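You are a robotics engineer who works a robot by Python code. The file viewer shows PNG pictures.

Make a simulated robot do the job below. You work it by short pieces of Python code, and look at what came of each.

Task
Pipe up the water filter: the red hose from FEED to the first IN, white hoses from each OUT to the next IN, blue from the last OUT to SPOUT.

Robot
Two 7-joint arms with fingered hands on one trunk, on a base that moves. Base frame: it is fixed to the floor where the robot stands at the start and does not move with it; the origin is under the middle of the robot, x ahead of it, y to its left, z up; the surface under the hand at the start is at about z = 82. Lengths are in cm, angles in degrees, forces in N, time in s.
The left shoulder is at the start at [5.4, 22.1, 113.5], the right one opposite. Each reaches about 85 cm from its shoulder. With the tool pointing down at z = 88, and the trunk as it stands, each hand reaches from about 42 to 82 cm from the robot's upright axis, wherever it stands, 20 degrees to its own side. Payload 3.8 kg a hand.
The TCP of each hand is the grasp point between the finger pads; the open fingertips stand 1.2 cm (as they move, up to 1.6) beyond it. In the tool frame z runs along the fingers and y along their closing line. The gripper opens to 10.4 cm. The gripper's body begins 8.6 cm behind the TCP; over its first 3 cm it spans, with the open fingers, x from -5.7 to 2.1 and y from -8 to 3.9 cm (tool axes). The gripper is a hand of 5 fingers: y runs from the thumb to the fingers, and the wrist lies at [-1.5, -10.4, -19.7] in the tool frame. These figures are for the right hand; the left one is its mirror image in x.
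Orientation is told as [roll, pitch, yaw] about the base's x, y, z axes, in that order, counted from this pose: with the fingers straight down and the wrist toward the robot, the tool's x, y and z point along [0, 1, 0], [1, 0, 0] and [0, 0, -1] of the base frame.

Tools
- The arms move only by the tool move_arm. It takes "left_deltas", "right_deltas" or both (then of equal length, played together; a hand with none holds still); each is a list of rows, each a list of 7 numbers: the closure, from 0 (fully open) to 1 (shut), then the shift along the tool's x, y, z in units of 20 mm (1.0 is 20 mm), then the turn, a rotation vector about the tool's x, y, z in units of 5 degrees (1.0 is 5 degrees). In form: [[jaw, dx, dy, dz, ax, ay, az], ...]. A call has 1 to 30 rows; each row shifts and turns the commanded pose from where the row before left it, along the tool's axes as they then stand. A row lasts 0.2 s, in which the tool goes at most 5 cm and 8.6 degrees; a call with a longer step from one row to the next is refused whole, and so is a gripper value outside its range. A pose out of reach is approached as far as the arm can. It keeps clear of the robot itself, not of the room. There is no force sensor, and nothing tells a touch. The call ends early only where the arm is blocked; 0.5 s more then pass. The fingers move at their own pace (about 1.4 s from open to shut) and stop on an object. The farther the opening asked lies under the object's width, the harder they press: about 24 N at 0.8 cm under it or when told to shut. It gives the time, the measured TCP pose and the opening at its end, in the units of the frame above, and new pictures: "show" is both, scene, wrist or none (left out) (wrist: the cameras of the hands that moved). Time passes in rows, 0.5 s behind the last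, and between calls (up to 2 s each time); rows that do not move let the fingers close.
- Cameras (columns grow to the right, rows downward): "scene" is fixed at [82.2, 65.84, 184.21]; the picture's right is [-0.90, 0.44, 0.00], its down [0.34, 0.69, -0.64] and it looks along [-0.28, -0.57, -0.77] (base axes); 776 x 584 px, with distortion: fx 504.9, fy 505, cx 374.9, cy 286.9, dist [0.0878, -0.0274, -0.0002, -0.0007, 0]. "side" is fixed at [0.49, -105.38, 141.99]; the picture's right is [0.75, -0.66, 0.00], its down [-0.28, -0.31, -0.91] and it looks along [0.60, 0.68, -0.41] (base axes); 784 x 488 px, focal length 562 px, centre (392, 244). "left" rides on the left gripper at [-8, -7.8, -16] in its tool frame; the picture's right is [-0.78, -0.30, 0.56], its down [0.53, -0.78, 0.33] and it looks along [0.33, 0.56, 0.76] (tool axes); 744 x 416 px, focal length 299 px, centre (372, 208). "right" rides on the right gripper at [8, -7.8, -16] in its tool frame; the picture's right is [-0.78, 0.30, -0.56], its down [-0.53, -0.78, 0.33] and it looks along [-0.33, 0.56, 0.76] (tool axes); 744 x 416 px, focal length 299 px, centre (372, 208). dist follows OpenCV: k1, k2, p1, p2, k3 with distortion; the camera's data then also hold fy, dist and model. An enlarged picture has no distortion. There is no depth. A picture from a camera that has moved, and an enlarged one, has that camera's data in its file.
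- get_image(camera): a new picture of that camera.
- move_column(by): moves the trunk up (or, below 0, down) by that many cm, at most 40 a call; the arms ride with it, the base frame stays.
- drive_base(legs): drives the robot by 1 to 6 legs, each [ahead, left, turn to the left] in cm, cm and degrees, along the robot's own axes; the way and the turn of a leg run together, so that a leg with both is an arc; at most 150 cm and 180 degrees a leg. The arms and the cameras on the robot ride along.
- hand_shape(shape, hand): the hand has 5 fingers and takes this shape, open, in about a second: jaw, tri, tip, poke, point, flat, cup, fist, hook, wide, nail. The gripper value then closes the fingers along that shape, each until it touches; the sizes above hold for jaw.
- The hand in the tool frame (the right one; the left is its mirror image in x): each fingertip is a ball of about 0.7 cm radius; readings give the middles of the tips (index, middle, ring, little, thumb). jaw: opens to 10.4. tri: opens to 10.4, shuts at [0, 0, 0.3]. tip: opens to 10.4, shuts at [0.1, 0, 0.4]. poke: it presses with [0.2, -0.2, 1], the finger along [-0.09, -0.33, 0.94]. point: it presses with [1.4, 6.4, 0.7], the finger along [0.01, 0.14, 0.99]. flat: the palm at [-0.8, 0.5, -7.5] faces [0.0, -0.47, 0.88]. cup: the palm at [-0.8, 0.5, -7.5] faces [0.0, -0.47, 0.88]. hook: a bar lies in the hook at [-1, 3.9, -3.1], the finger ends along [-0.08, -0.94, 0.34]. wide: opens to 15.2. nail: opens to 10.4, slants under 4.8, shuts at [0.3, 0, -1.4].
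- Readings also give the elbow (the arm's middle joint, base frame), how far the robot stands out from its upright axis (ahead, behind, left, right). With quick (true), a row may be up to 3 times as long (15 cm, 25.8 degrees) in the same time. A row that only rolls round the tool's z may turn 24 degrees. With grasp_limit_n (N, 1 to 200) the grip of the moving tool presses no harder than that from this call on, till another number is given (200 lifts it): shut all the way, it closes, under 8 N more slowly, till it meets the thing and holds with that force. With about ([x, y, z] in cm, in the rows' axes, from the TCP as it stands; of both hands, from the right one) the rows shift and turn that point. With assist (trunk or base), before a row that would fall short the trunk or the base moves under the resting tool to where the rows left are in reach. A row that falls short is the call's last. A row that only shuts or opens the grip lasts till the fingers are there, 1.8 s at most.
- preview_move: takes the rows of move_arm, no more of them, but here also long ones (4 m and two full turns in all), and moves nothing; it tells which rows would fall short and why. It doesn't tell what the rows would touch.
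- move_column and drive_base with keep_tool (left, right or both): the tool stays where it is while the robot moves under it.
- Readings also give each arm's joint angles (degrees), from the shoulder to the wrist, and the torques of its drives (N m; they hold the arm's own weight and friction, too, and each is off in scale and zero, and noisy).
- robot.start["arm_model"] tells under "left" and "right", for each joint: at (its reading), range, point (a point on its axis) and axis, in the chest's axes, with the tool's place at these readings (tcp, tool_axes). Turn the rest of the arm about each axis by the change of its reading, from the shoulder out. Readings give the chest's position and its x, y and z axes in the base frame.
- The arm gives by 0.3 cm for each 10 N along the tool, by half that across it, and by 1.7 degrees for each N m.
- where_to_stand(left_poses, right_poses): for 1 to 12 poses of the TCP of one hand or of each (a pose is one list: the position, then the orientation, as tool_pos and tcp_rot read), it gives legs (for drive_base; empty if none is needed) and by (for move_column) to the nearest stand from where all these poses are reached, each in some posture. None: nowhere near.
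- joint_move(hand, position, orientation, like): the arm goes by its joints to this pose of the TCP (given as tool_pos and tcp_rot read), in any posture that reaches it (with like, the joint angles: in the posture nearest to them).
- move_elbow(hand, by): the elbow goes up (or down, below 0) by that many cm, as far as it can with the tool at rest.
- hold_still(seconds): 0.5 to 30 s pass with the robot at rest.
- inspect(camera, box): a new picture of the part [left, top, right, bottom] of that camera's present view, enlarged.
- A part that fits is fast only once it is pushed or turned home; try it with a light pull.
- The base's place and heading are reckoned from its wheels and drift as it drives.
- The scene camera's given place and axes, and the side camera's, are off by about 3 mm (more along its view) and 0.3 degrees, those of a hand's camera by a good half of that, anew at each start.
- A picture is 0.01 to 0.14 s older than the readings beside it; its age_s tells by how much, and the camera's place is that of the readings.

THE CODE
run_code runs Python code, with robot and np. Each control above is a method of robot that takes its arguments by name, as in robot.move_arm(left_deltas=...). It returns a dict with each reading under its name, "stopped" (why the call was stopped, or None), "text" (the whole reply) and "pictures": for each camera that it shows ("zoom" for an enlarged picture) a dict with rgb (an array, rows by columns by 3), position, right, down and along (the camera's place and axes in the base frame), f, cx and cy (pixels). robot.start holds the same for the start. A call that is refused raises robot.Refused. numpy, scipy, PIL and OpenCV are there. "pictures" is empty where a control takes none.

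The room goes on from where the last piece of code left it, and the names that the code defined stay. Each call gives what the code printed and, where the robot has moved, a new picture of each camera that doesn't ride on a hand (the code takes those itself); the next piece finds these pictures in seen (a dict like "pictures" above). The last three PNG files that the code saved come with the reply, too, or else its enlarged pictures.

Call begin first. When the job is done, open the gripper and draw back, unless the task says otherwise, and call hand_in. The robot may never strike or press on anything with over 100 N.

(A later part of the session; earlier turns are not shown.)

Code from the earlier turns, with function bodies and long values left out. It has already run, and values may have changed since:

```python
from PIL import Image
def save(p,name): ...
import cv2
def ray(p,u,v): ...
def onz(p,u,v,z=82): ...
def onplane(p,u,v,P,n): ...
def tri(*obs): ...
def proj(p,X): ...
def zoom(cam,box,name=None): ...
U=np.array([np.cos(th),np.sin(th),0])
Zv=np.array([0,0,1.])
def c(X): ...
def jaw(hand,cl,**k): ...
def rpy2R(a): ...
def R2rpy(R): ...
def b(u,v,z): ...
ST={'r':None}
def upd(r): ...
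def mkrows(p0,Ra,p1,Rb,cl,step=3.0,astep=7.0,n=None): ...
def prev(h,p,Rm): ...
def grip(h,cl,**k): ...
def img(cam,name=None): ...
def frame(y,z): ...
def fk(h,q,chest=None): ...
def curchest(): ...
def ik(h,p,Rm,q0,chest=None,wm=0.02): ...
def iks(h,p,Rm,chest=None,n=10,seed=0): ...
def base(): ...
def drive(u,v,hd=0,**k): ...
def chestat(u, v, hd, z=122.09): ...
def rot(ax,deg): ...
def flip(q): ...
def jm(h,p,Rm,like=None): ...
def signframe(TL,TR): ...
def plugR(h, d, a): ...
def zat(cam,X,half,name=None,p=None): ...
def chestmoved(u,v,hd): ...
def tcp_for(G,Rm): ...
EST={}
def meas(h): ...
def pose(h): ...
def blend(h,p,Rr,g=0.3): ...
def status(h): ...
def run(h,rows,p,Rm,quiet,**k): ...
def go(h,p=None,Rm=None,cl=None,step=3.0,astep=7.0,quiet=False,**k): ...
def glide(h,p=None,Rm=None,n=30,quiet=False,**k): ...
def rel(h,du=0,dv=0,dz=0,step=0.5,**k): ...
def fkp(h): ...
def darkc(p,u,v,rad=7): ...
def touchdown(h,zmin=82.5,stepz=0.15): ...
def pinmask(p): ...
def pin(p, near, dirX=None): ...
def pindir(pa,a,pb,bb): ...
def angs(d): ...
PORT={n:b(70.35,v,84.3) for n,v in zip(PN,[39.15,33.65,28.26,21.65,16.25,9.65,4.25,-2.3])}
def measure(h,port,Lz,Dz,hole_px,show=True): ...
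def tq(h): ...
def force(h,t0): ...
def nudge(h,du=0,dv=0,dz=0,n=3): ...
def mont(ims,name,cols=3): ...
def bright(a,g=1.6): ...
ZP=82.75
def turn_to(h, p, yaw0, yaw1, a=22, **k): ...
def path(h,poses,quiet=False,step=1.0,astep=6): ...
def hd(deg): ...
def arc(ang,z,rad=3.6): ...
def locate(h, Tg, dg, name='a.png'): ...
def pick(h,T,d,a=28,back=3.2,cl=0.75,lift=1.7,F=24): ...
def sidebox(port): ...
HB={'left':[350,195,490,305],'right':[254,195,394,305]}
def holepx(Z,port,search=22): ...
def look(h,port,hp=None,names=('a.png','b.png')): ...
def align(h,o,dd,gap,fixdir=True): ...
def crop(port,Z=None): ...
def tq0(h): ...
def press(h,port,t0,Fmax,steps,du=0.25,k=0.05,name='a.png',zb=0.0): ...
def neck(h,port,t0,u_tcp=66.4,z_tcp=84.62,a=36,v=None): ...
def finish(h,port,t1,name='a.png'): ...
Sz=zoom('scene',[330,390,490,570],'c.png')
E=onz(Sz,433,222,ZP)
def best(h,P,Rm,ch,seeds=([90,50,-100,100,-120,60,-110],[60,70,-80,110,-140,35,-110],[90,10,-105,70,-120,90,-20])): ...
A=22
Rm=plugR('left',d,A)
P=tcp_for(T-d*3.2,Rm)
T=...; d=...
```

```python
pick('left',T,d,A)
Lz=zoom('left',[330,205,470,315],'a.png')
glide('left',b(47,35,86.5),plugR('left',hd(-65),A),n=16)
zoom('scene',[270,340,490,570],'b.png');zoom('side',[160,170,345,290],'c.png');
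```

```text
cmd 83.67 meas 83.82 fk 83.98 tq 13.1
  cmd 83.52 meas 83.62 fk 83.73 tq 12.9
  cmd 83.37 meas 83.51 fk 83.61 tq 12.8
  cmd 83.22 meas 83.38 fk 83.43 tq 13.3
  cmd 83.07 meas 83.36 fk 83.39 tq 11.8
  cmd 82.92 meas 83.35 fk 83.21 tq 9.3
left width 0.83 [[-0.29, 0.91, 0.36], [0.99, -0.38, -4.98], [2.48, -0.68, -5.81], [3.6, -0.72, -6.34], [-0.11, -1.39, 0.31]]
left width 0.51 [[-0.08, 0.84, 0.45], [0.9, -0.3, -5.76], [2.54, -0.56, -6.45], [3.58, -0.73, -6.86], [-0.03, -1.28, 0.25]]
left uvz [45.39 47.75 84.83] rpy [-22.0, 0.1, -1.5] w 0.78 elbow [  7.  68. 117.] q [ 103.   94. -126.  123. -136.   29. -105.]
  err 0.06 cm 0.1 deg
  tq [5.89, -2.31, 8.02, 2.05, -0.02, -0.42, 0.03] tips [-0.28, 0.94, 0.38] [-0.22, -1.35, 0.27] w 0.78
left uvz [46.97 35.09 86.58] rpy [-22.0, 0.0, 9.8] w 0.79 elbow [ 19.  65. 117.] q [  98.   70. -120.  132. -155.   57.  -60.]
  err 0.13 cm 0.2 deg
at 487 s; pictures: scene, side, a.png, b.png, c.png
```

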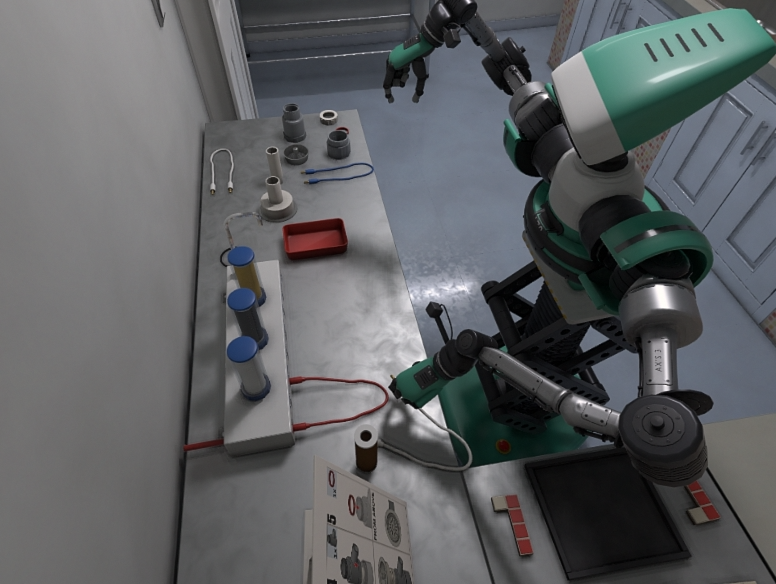

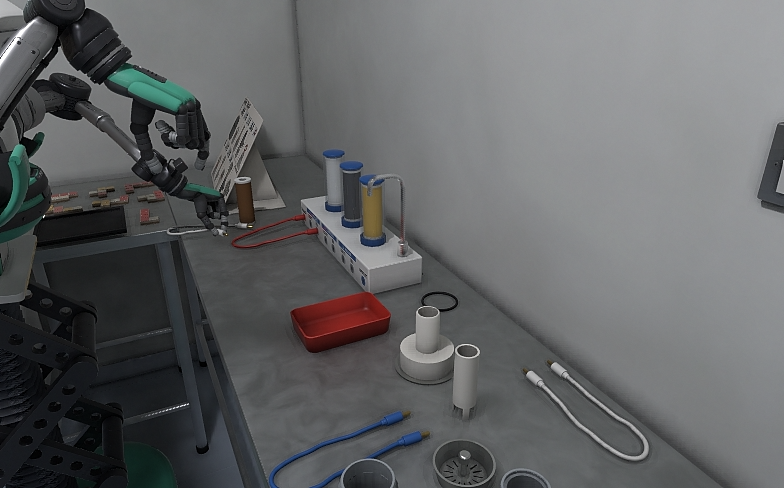

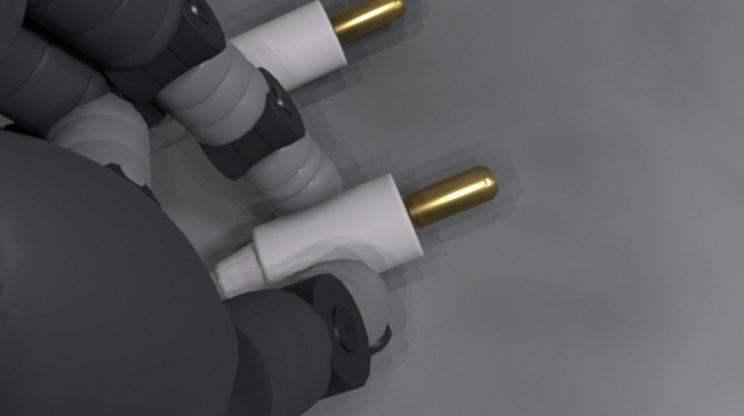

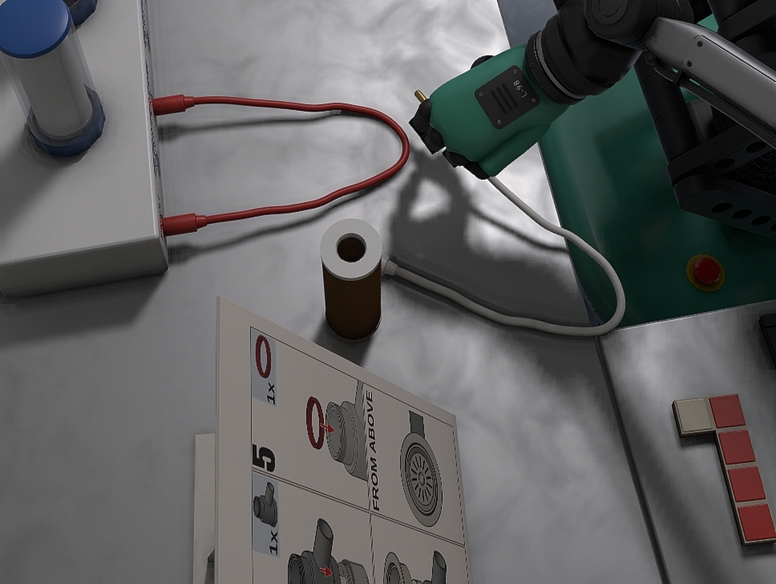

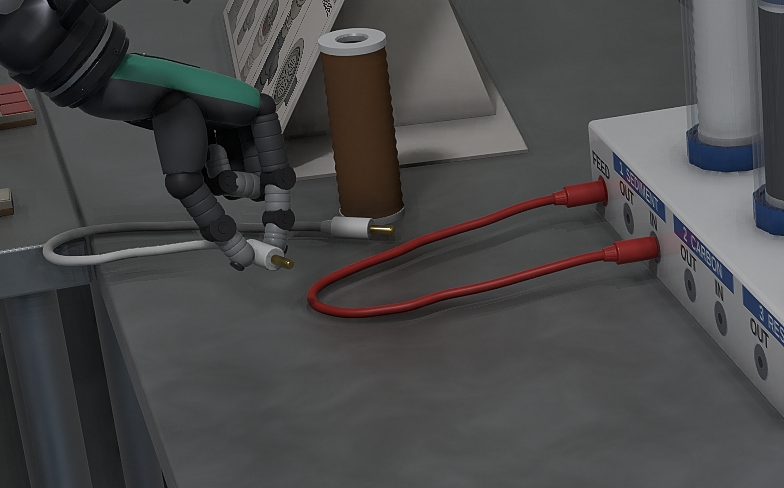

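```python
glide('left',b(55,24,87),plugR('left',hd(-35),A),n=18);tq('left')
zoom('scene',[270,310,490,500],'b.png');zoom('side',[160,170,345,290],'c.png');Lz=zoom('left',[330,205,470,315],'a.png')
```

```text
left uvz [55.01 24.03 87.06] rpy [-22.2, 0.1, 39.4] w 0.62 elbow [ 32.  51. 115.] q [  90.   30. -106.  106. -141.   88.  -33.]
  err 0.07 cm 0.3 deg
  tq [13.32, -1.54, 7.87, 0.01, -0.63, 0.43, 0.07] tips [-0.18, 1.02, 0.37] [-0.16, -1.37, 0.33] w 0.62
at 491 s; pictures: scene, side, b.png, c.png, a.png
```

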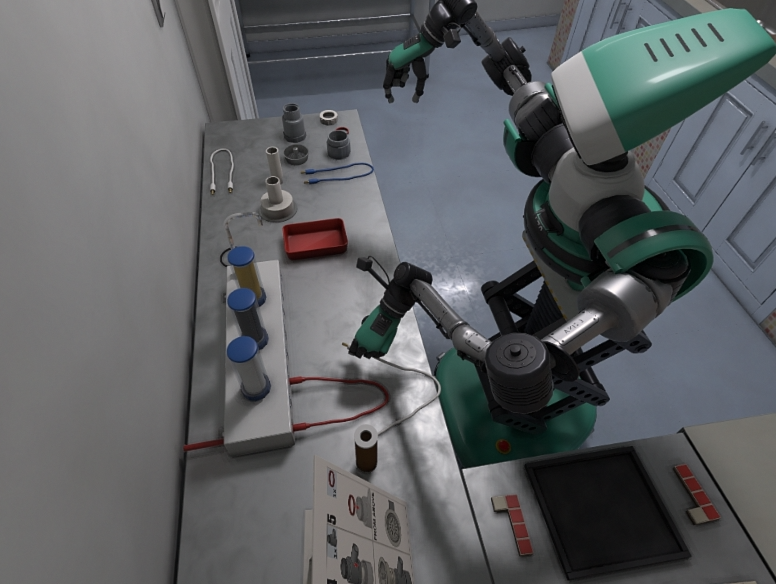

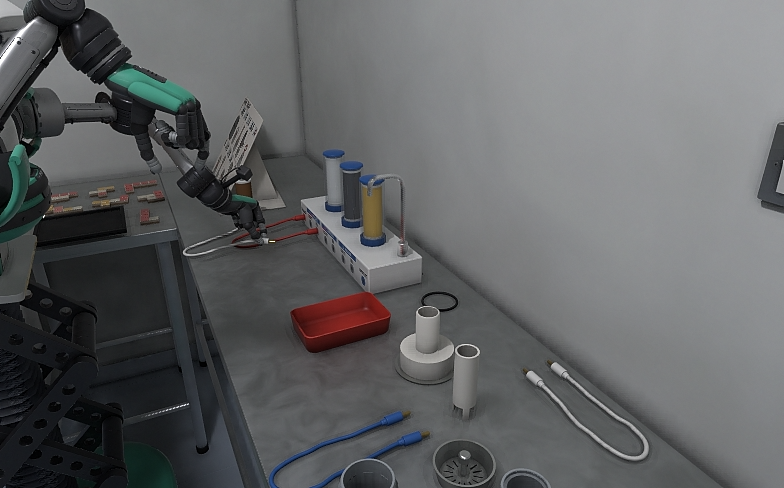

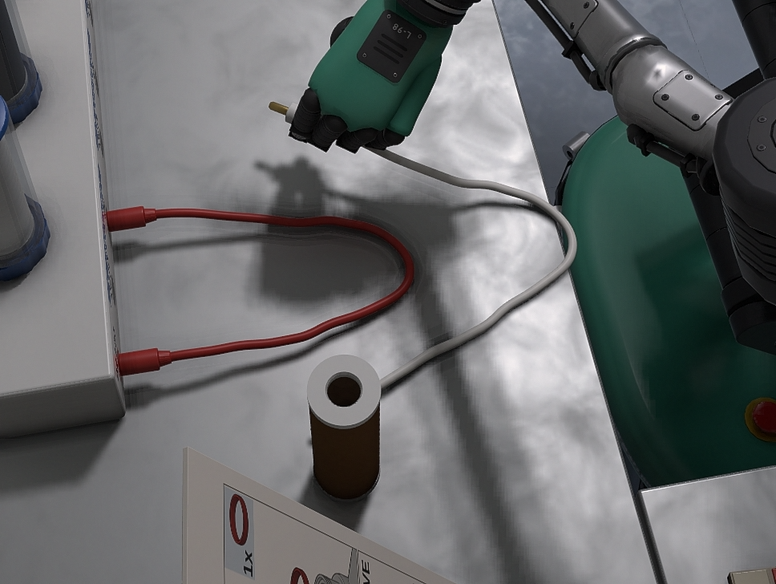

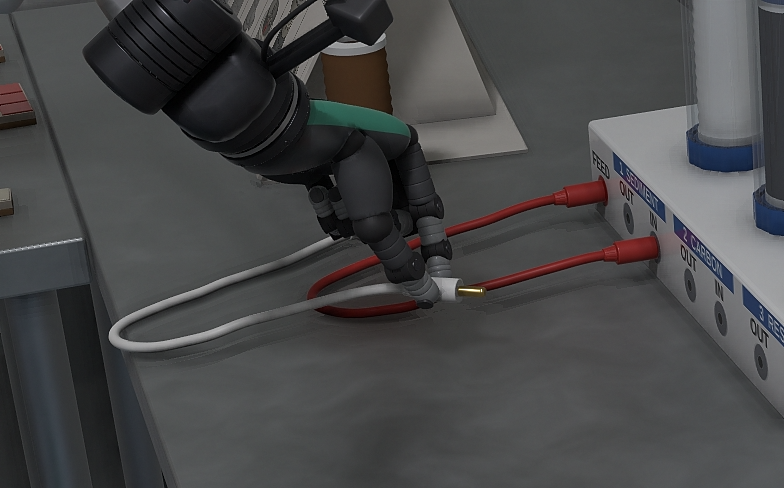

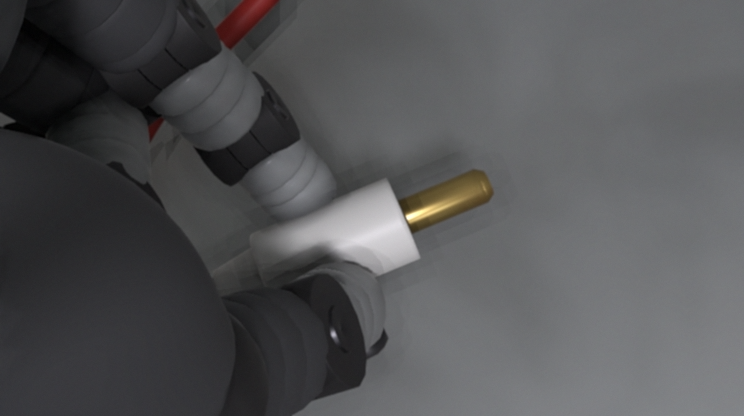

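```python
drive(6,4,0,keep_tool='left');EST.clear();status('left')
glide('left',b(56,12,86.5),plugR('left',hd(-45),A),n=16);tq('left')
zoom('scene',[270,290,490,480],'b.png');zoom('side',[160,170,345,290],'c.png');Lz=zoom('left',[330,205,470,315],'a.png')
```

```text
base (array([5.47, 3.88]), np.float64(-1.7763568394002505e-15)) [51.4, 37.4, 51.8, 58.0]
left uvz [55.01 24.09 86.76] rpy [-22.2, 0.1, 39.3] w 0.62 elbow [ 28.  48. 116.] q [  92.   56. -111.  122. -147.   81.  -38.]
left uvz [55.9  12.06 86.69] rpy [-21.6, 0.1, 29.7] w 0.62 elbow [ 34.  41. 114.] q [  90.   37. -107.  115. -145.   84.  -38.]
  err 0.22 cm 0.4 deg
  tq [13.22, -0.39, 8.17, 1.69, -0.57, 0.34, 0.03] tips [-0.18, 1.02, 0.37] [-0.16, -1.37, 0.33] w 0.62
at 498 s; pictures: scene, side, b.png, c.png, a.png
```

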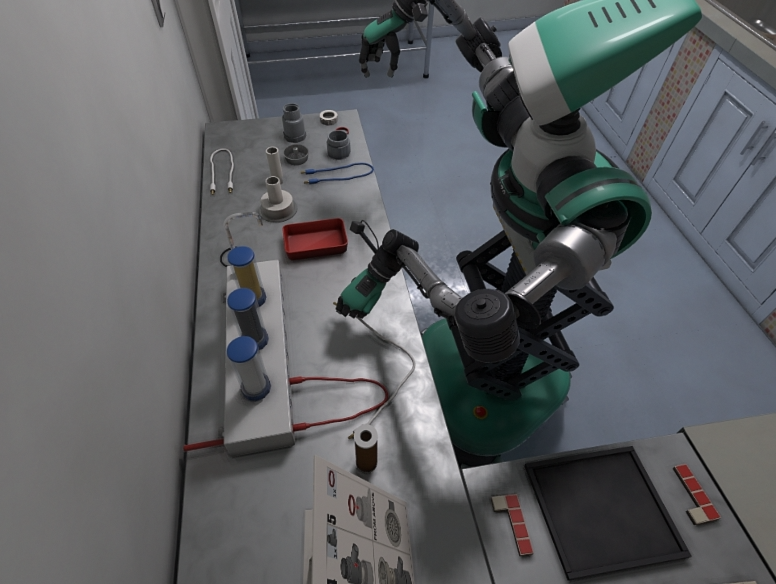

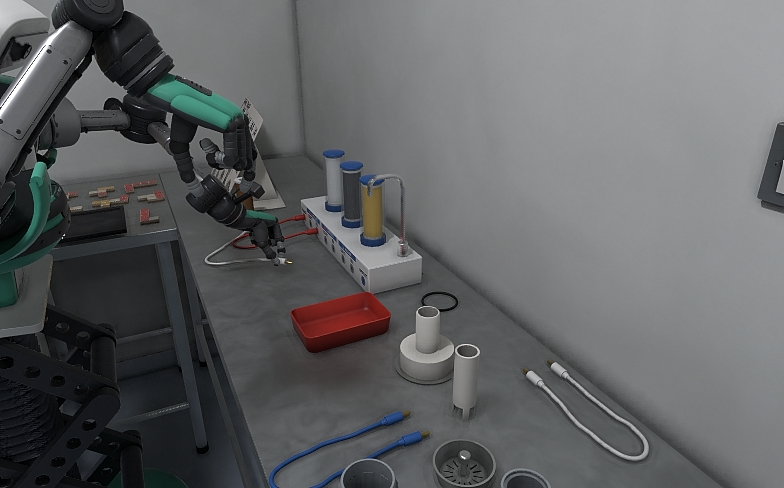

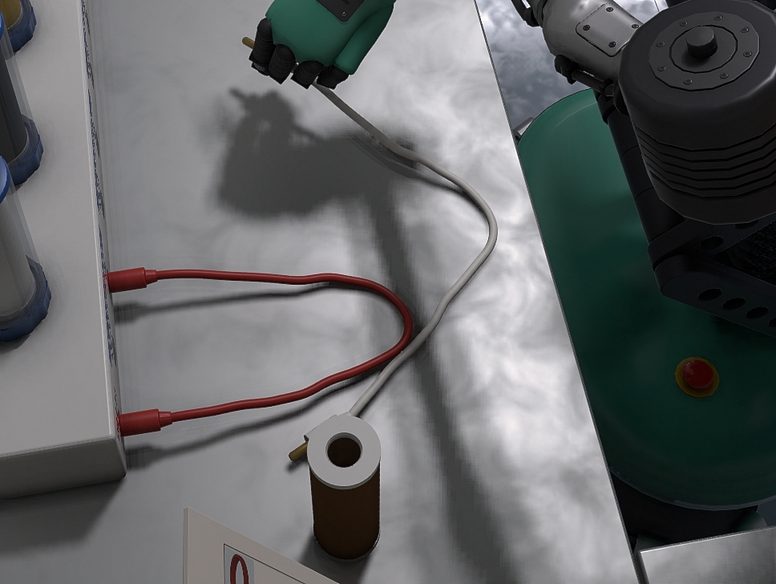

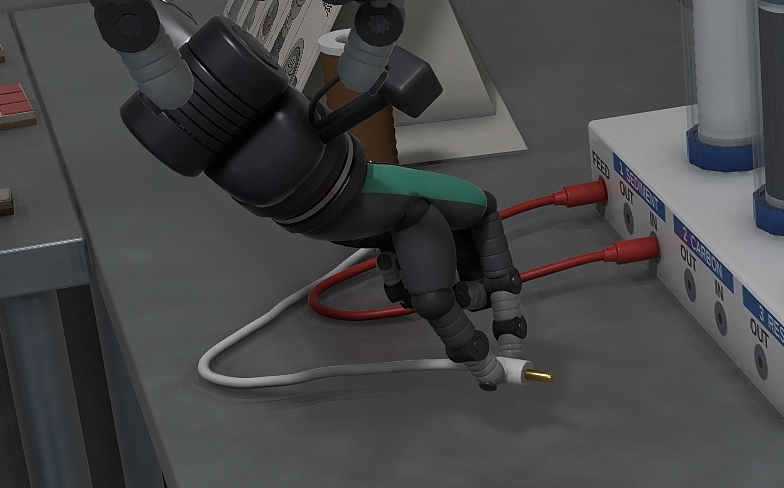

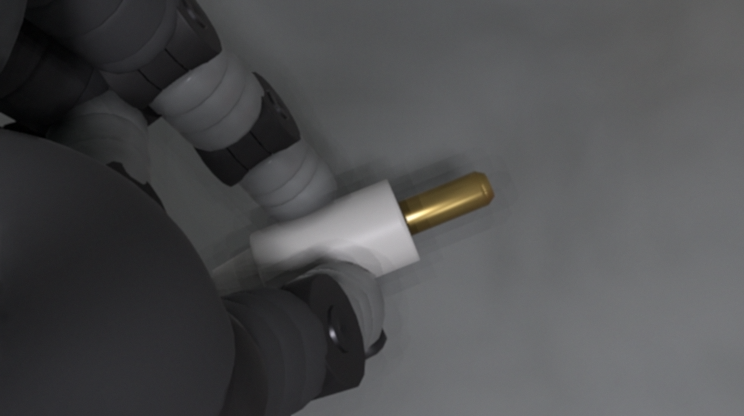

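```python
glide('left',b(50,-2,88),plugR('left',hd(-60),A),n=20);tq('left')
zoom('scene',[270,270,490,460],'b.png');Lz=zoom('left',[330,205,470,315],'a.png')
```

```text
left uvz [50.07 -2.04 88.14] rpy [-22.1, 0.1, 14.7] w 0.61 elbow [ 38.  32. 114.] q [  90.   18. -106.  113. -144.   87.  -38.]
  err 0.16 cm 0.2 deg
  tq [12.51, -1.36, 7.56, 1.65, -0.72, 0.38, 0.07] tips [-0.18, 1.02, 0.37] [-0.16, -1.37, 0.33] w 0.61
at 503 s; pictures: scene, side, b.png, a.png
```

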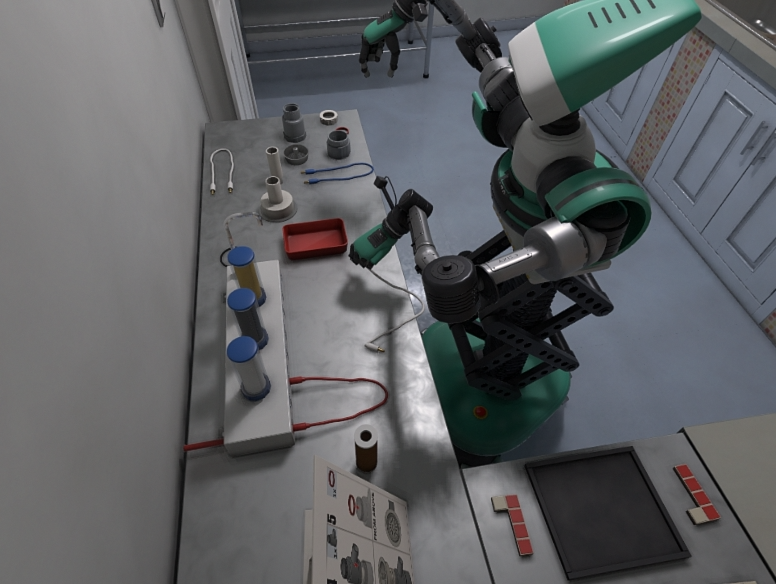

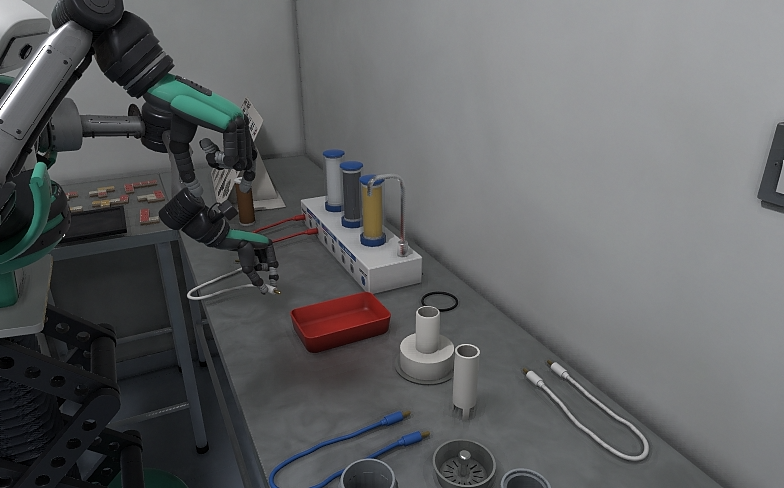

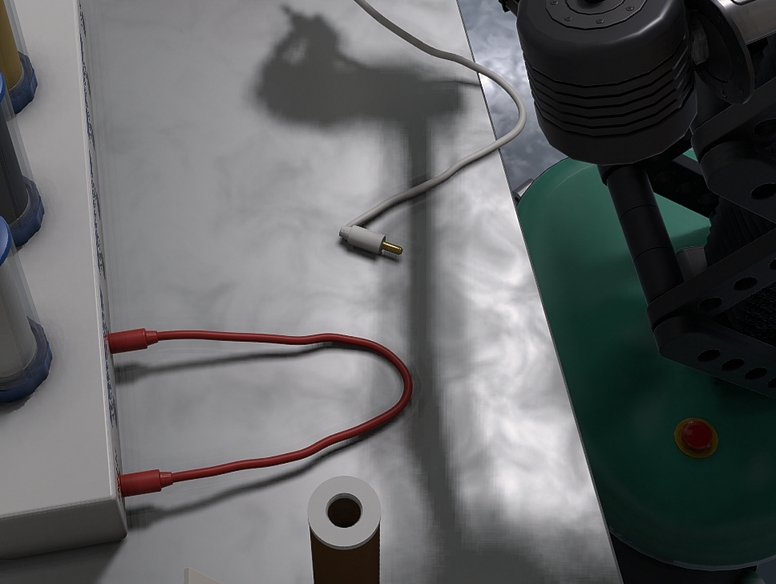

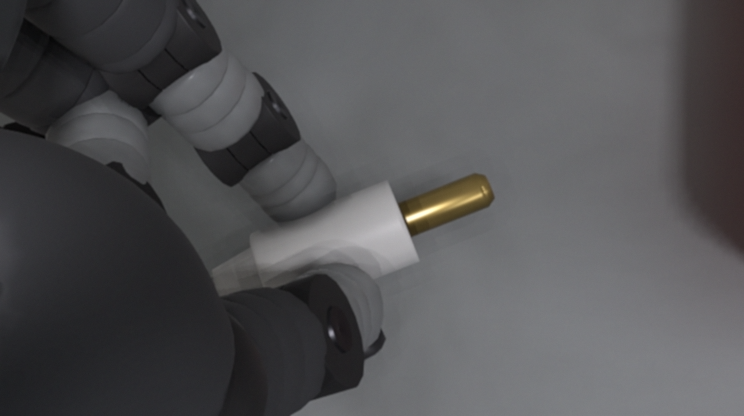

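```python
glide('left',b(61,8,86),plugR('left',hd(-15),A),n=18)
glide('left',PORT['IN2']-b(3.5,-0.3,-0.55)-U*2.5,plugR('left',U,A),n=14)
zoom('scene',[270,270,490,460],'c.png')
o,dd,H=look('left','IN2')
```

```text
left uvz [60.96  7.85 86.02] rpy [-21.9, 0.1, 59.5] w 0.6 elbow [ 38.  30. 112.] q [  85.   13. -100.   85. -135.  100.  -23.]
  err 0.15 cm 0.2 deg
left uvz [64.27 16.52 84.94] rpy [-22.0, -0.1, 74.3] w 0.59 elbow [ 38.  32. 111.] q [  84.   18.  -99.   77. -133.  100.  -20.]
  err 0.12 cm 0.3 deg
tip [67.69 16.09 84.38] [0.01, 0.01] hole [70.25 16.01 84.45] [0.0, 0.0] hole-tip [ 2.56 -0.08  0.07] yaw,pitch [-0.9  0.7] px [415. 224.] [295. 238.]
at 510 s; pictures: scene, side, c.png, a.png, b.png
```

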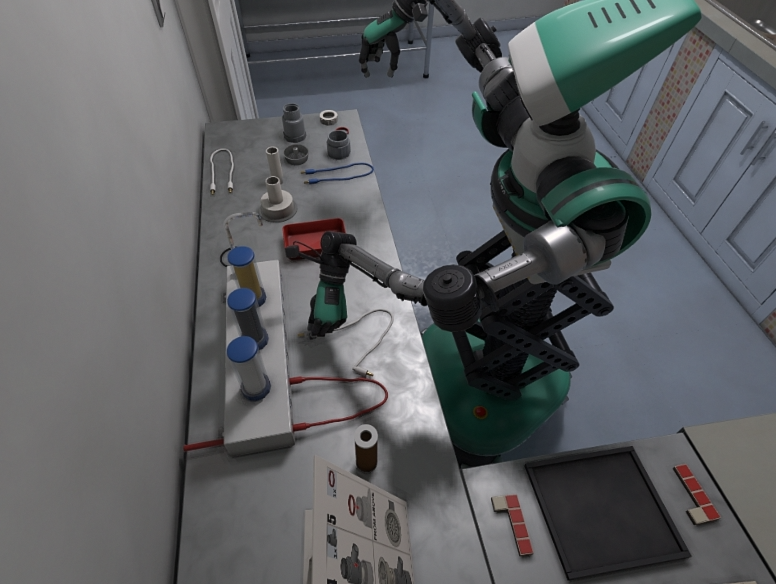

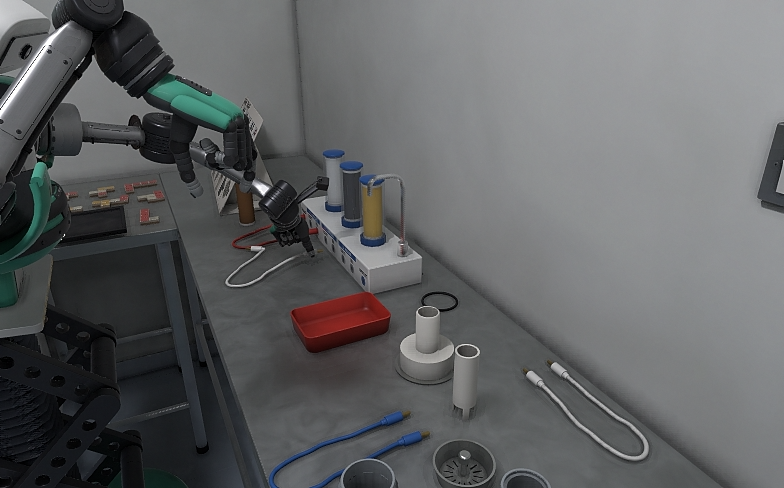

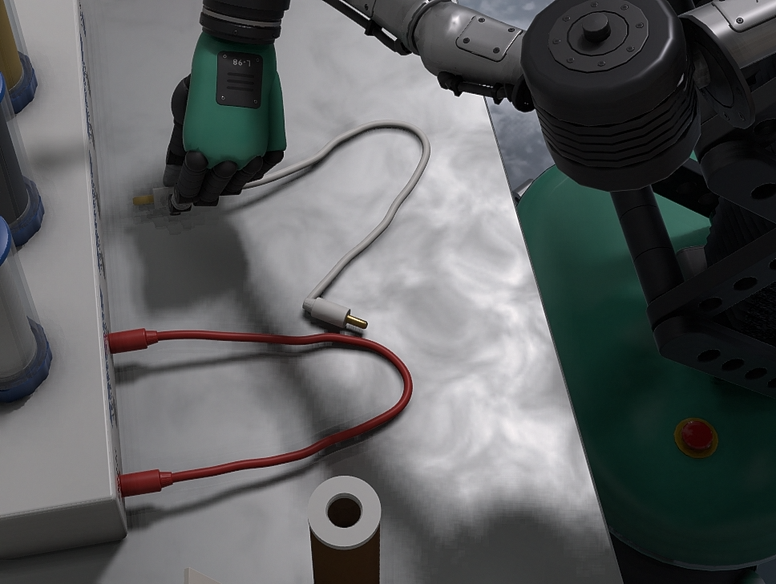

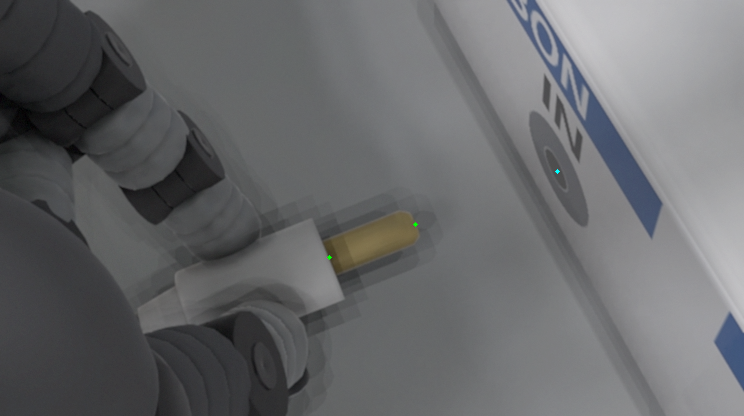

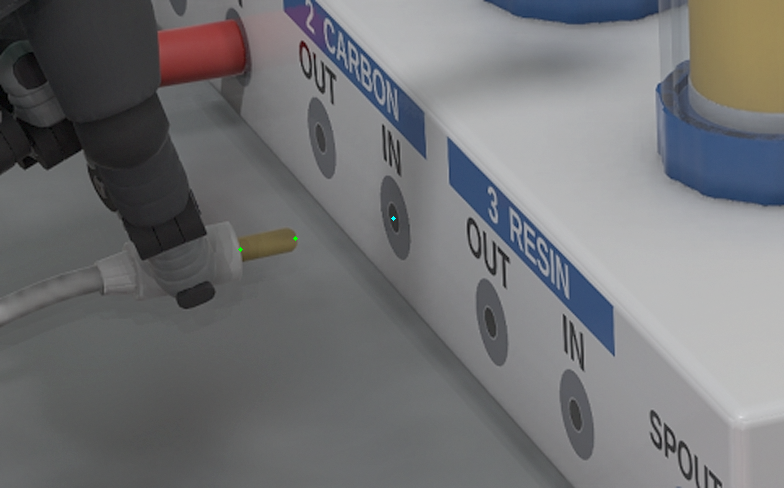

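```python
PORT['IN2']=H.copy()
def holepx(Z,port,search=10):
    # the dark hole inside its ring, near the predicted place
    q=proj(Z,PORT[port]);g=np.asarray(Z['rgb']).astype(np.float32).max(2)
    dog=cv2.GaussianBlur(g,(0,0),3.0)-cv2.GaussianBlur(g,(0,0),9.0)
    u0,v0=int(q[0]),int(q[1]);w=dog[v0-search:v0+search+1,u0-search:u0+search+1]
    j,i=np.unravel_index(np.argmin(w),w.shape);return (u0-search+i,v0-search+j)
align('left',o,dd,0.6,fixdir=False)
o,dd,H=look('left','IN2')
```

```text
tip [69.72 16.02 84.47] [0.1, 0.1] hole [70.22 16.08 84.42] [0.05, 0.05] hole-tip [ 0.51  0.05 -0.05] yaw,pitch [0.3 0.8] px [414. 221.] [369. 220.]
at 511 s; pictures: scene, side, a.png, b.png
```

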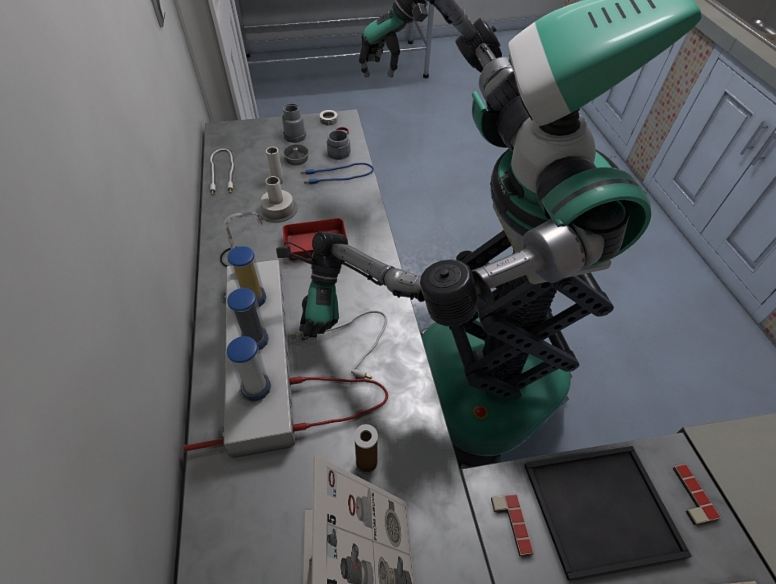

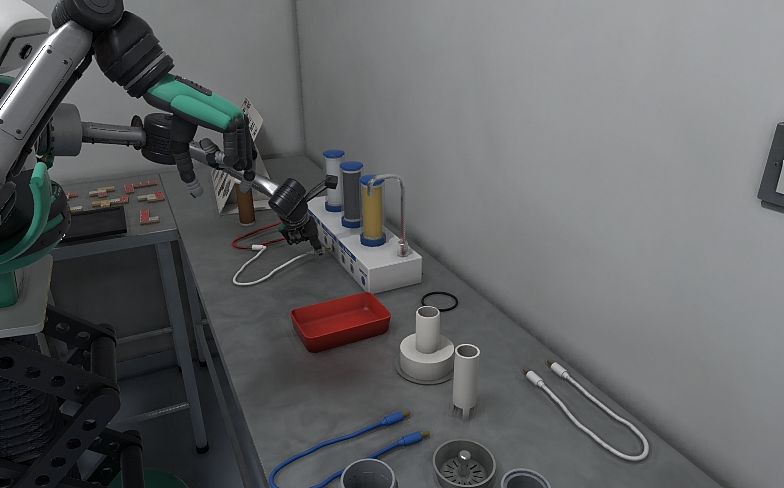

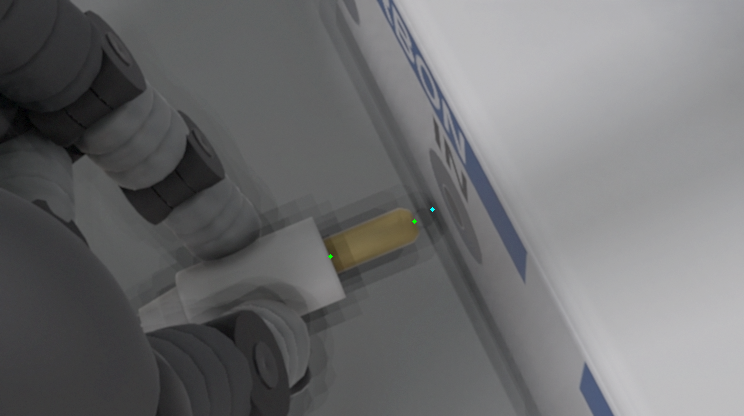

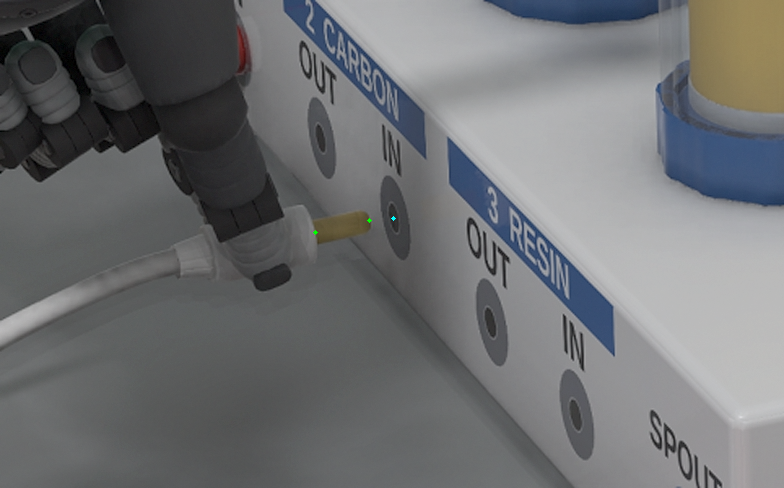

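```python
o,dd,H=look('left','IN2',(454,206))
align('left',o,dd,0.25,fixdir=False)
t0=tq0('left');print(c(fkp('left')))
press('left','IN2',t0,7.5,7)
Image.fromarray(bright(zoom('left',HB['left'])['rgb'],1.4)).save('b.png')
```

```text
tip [69.72 16.02 84.47] [0.1, 0.1] hole [70.41 16.05 84.4 ] [0.14, 0.14] hole-tip [ 0.69  0.03 -0.07] yaw,pitch [0.3 0.6] px [414. 221.] [369. 220.]
[66.8  16.58 85.07]
0 [67.05 16.58 85.06] F [-0.2  0.  -0.1] [-0.18, 1.02, 0.37] [-0.16, -1.37, 0.33]
1 [67.28 16.54 85.04] F [-0.1  0.1 -0.4] [-0.18, 1.02, 0.37] [-0.16, -1.37, 0.33]
2 [67.4  16.53 85.05] F [ 1.2 -0.1  0.1] [-0.18, 1.02, 0.37] [-0.16, -1.37, 0.33]
3 [67.76 16.55 85.12] F [ 1.7 -0.6  0.1] [-0.14, 0.91, 0.46] [0.05, -1.3, 0.32]
4 [68.03 16.62 85.12] F [ 0.1 -0.5  0.5] [-0.17, 0.76, 0.37] [-0.14, -1.28, 0.28]
5 [67.99 16.42 85.19] F [ 3.7 -0.4 -1.9] [-0.17, 0.76, 0.37] [0.0, -1.17, 0.29]
6 [68.27 16.55 85.65] F [ 5.8  0.2 -7.8] [-0.32, 0.35, 0.16] [-0.2, -0.83, 0.11]
at 518 s; pictures: scene, side, a.png, b.png
```

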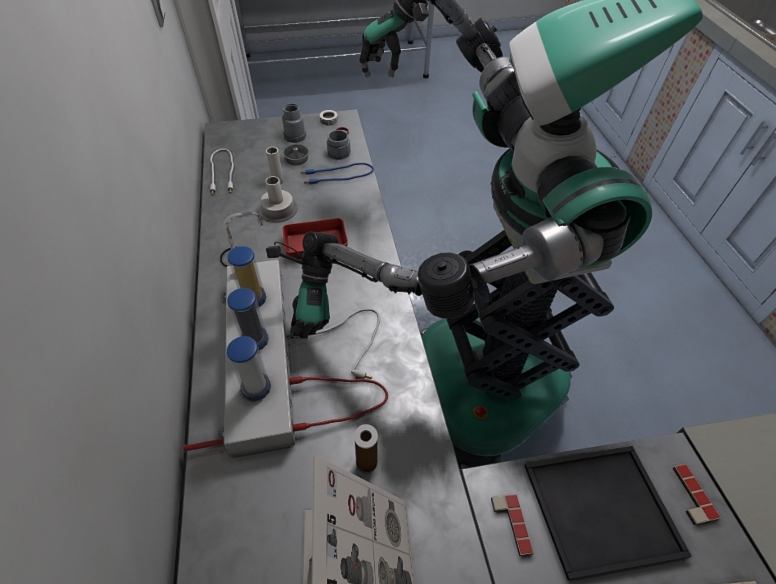

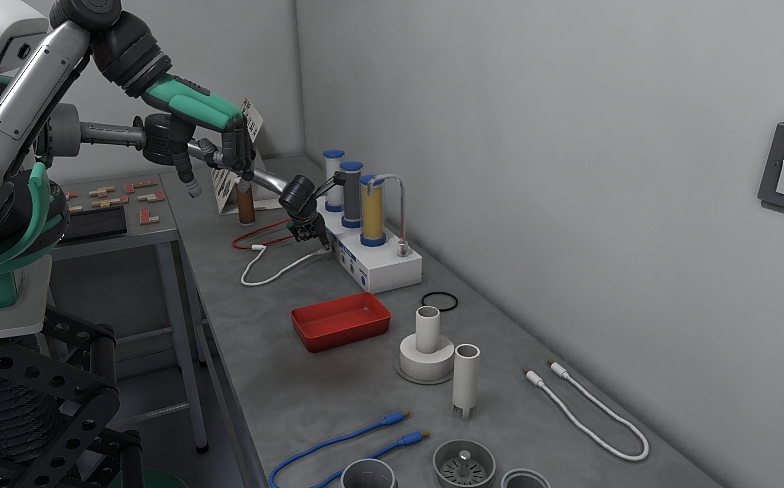

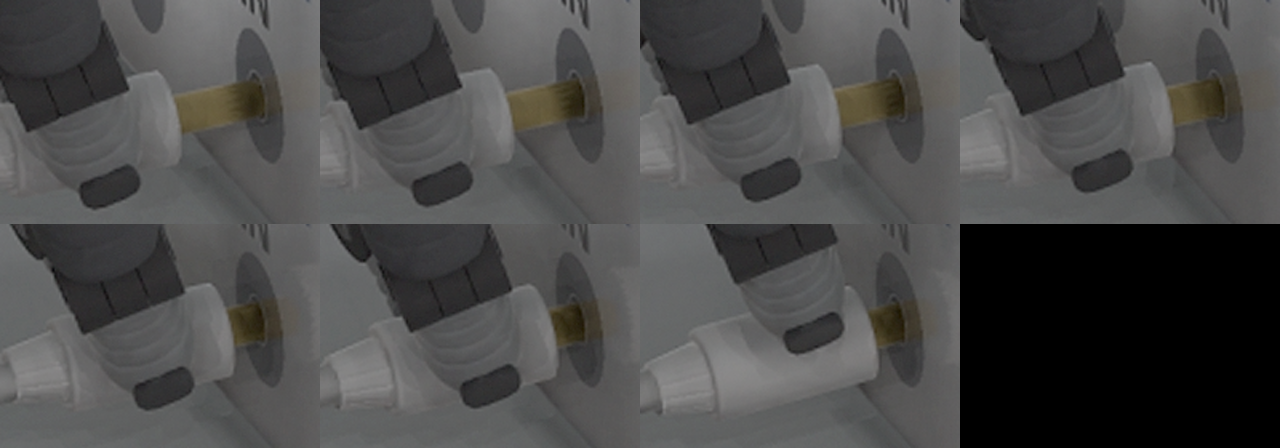

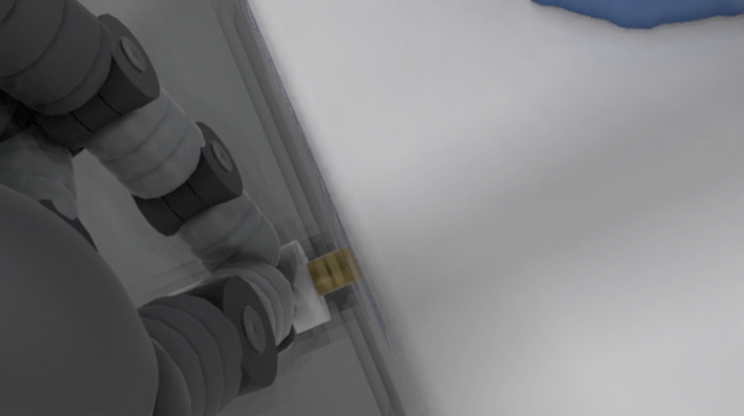

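```python
t1=neck('left','IN2',t0,u_tcp=66.15,z_tcp=84.6,v=16.4)
Image.fromarray(bright(zoom('left',HB['left'])['rgb'],1.4)).save('b.png')
press('left','IN2',t1,22,12,du=0.3,zb=0.5)
Image.fromarray(bright(zoom('left',HB['left'])['rgb'],1.4)).save('c.png')
```

```text
left width 2.35 [[-0.02, 1.8, 0.4], [0.72, -0.24, -4.63], [2.42, -0.67, -5.62], [3.71, -0.76, -6.19], [-0.07, -1.97, 0.26]]
left uvz [66.   16.37 84.65] rpy [-36.0, 0.1, 74.5] w 2.38 elbow [ 37.  33. 111.] q [  82.   19. -103.   80. -144.   96.   -8.]
  err 0.16 cm 0.1 deg
left width 0.38 [[-0.14, 1.0, 0.37], [0.87, -0.38, -5.33], [2.53, -0.66, -6.2], [3.58, -0.79, -6.7], [0.05, -0.71, 0.28]]
side load [ 0.09  0.82 -0.65]
0 [66.11 16.37 84.76] F [ 6.9  1.1 -1.9] [-0.14, 1.0, 0.37] [0.05, -0.71, 0.28]
1 [66.19 16.36 84.73] F [12.2  0.1 -2. ] [-0.11, 1.08, 0.33] [0.05, -0.71, 0.28]
2 [66.48 16.19 84.91] F [14.5  0.5 -1.6] [-0.11, 1.08, 0.33] [0.05, -0.71, 0.28]
3 [66.88 16.15 85.02] F [10.1 -1.1 -0. ] [-0.11, 1.08, 0.33] [0.05, -0.71, 0.28]
4 [66.82 16.16 84.98] F [16.5 -0.1 -0.8] [-0.11, 1.08, 0.33] [0.05, -0.71, 0.28]
5 [67.07 16.24 85.22] F [19.   0.3 -1. ] [-0.05, 1.01, 0.42] [0.3, -0.68, 0.2]
6 [67.25 16.22 85.06] F [24.6 -1.  -2.4] [-0.14, 1.12, 0.49] [0.36, -0.79, 0.31]
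7 [67.81 16.29 85.42] F [ 9.8  0.8 -2. ] [-0.14, 1.12, 0.49] [0.66, -0.9, 0.25]
8 [68.04 16.32 85.6 ] F [13.6  1.4 -2.4] [-0.08, 1.09, 0.53] [0.91, -0.91, 0.19]
9 [68.2  16.22 85.71] F [14.9  0.  -2.6] [-0.09, 1.06, 0.45] [0.98, -0.76, 0.31]
10 [69.03 16.38 85.85] F [ 3.4  0.3 -4.5] [-0.12, 0.64, 0.35] [0.29, -0.51, 0.29]
11 [69.24 16.19 86.05] F [ 3.6  0.3 -3.9] [-0.19, 0.61, 0.44] [0.14, -0.33, 0.22]
at 532 s; pictures: scene, side, b.png, a.png, c.png
```

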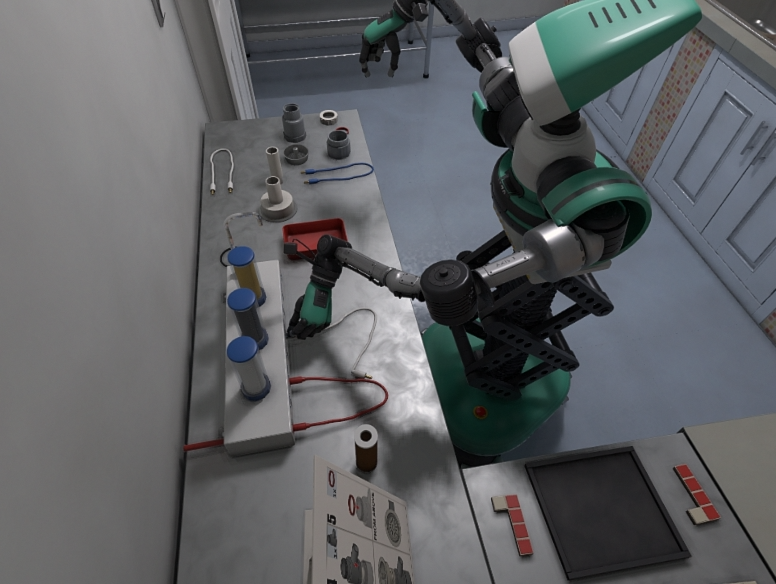

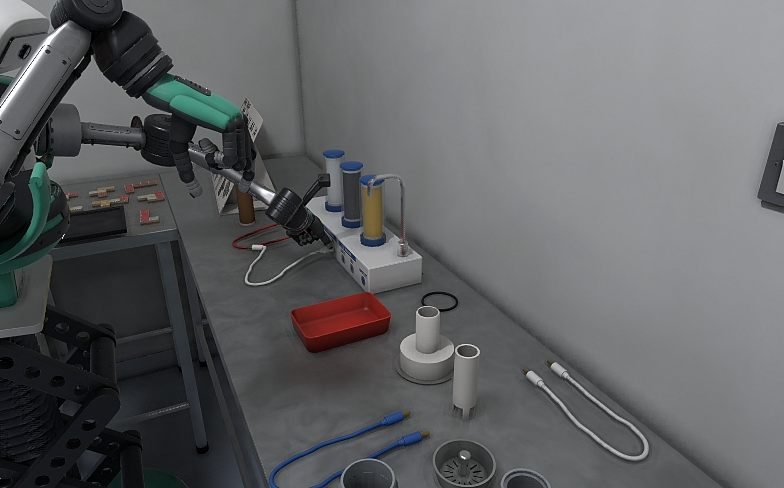

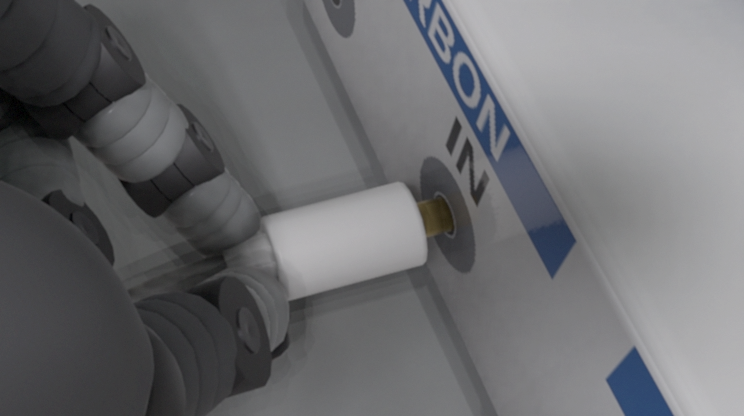

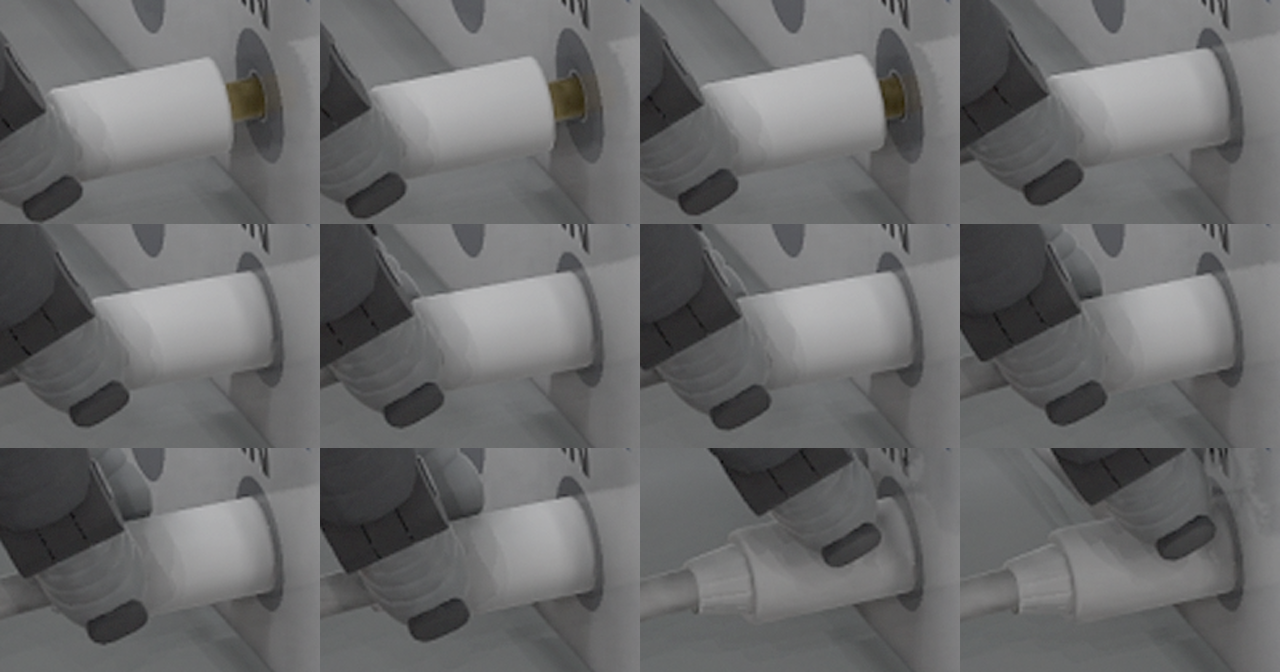

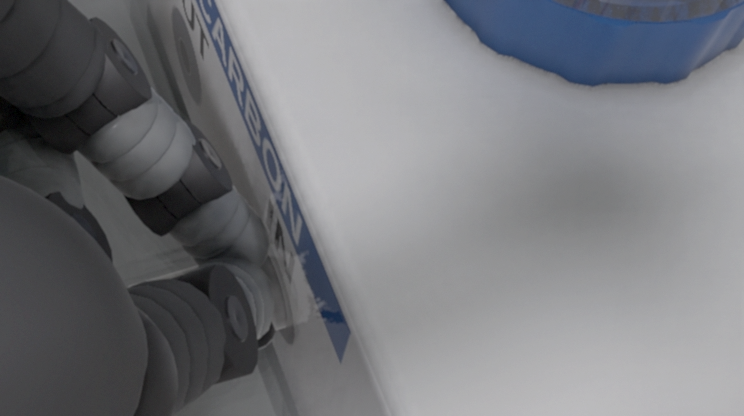

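```python
def brass(im):
    return int(pinmask({'rgb':(255*(im/255.)**1.6)})[70:130,190:285].sum())
def press(h,port,t0,Fmax,steps,du=0.25,k=0.05,name='a.png',zb=0.0,home=False):
    ims=[];F=np.zeros(3)
    for i in range(steps):
        dv=float(np.clip(-k*F[1],-.15,.15));dz=float(np.clip(-k*(F[2]-zb),-.15,.15))
        nudge(h,du if F[0]<Fmax else 0.0,dv,dz,n=2);F=force(h,t0);r=ST['r'];ims.append(crop(port));nb_=brass(ims[-1])
        print(i,c(fkp(h)),'F',np.round(F,1),r[h+'_fingertips'][0],r[h+'_fingertips'][4],'brass',nb_)
        if home and nb_<25 and F[0]>17: break
        if not home and (F[0]>Fmax or nb_<1500): break
    mont(ims,name,4)
grip('left',0.78);EST.clear()
go('left',b(66.9,16.3,84.55),plugR('left',U,36),step=0.6)
t1=tq0('left');grip('left',1.0,grasp_limit_n=24)
finish('left','IN2',t1)
go('left',b(58,24,95),plugR('left',U,22))
La=img('left','b.png');Sz=zoom('scene',[280,300,420,440],'c.png')
```

```text
left width 2.6 [[0.01, 1.91, 0.44], [0.85, -0.3, -4.71], [2.52, -0.64, -5.49], [3.71, -0.86, -6.22], [0.03, -1.94, 0.28]]
left uvz [67.13 16.25 84.5 ] rpy [-36.0, 0.0, 74.4] w 2.26 elbow [ 37.  32. 111.] q [  83.   17. -103.   77. -143.   95.   -9.]
  err 0.24 cm 0.2 deg
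left width 1.18 [[-0.08, 1.01, 0.31], [0.88, -0.36, -5.17], [2.53, -0.7, -5.97], [3.59, -0.78, -6.65], [0.0, -1.03, 0.15]]
 pull [-4.1 -0.5  1.9]
 push [11.9  0.1  1.9]
 rest [-3.   0.  -0.4]
left width 2.57 [[0.03, 2.0, 0.3], [0.9, -0.39, -4.82], [2.44, -0.74, -5.56], [3.67, -0.81, -6.22], [-0.02, -2.09, 0.3]]
left uvz [58.17 23.98 94.87] rpy [-22.1, 0.0, 74.4] w 2.57 elbow [ 34.  42. 120.] q [ 101.   39. -105.  106. -122.  105.  -16.]
  err 0.22 cm 0.2 deg
at 545 s; pictures: scene, side, a.png, b.png, c.png
```

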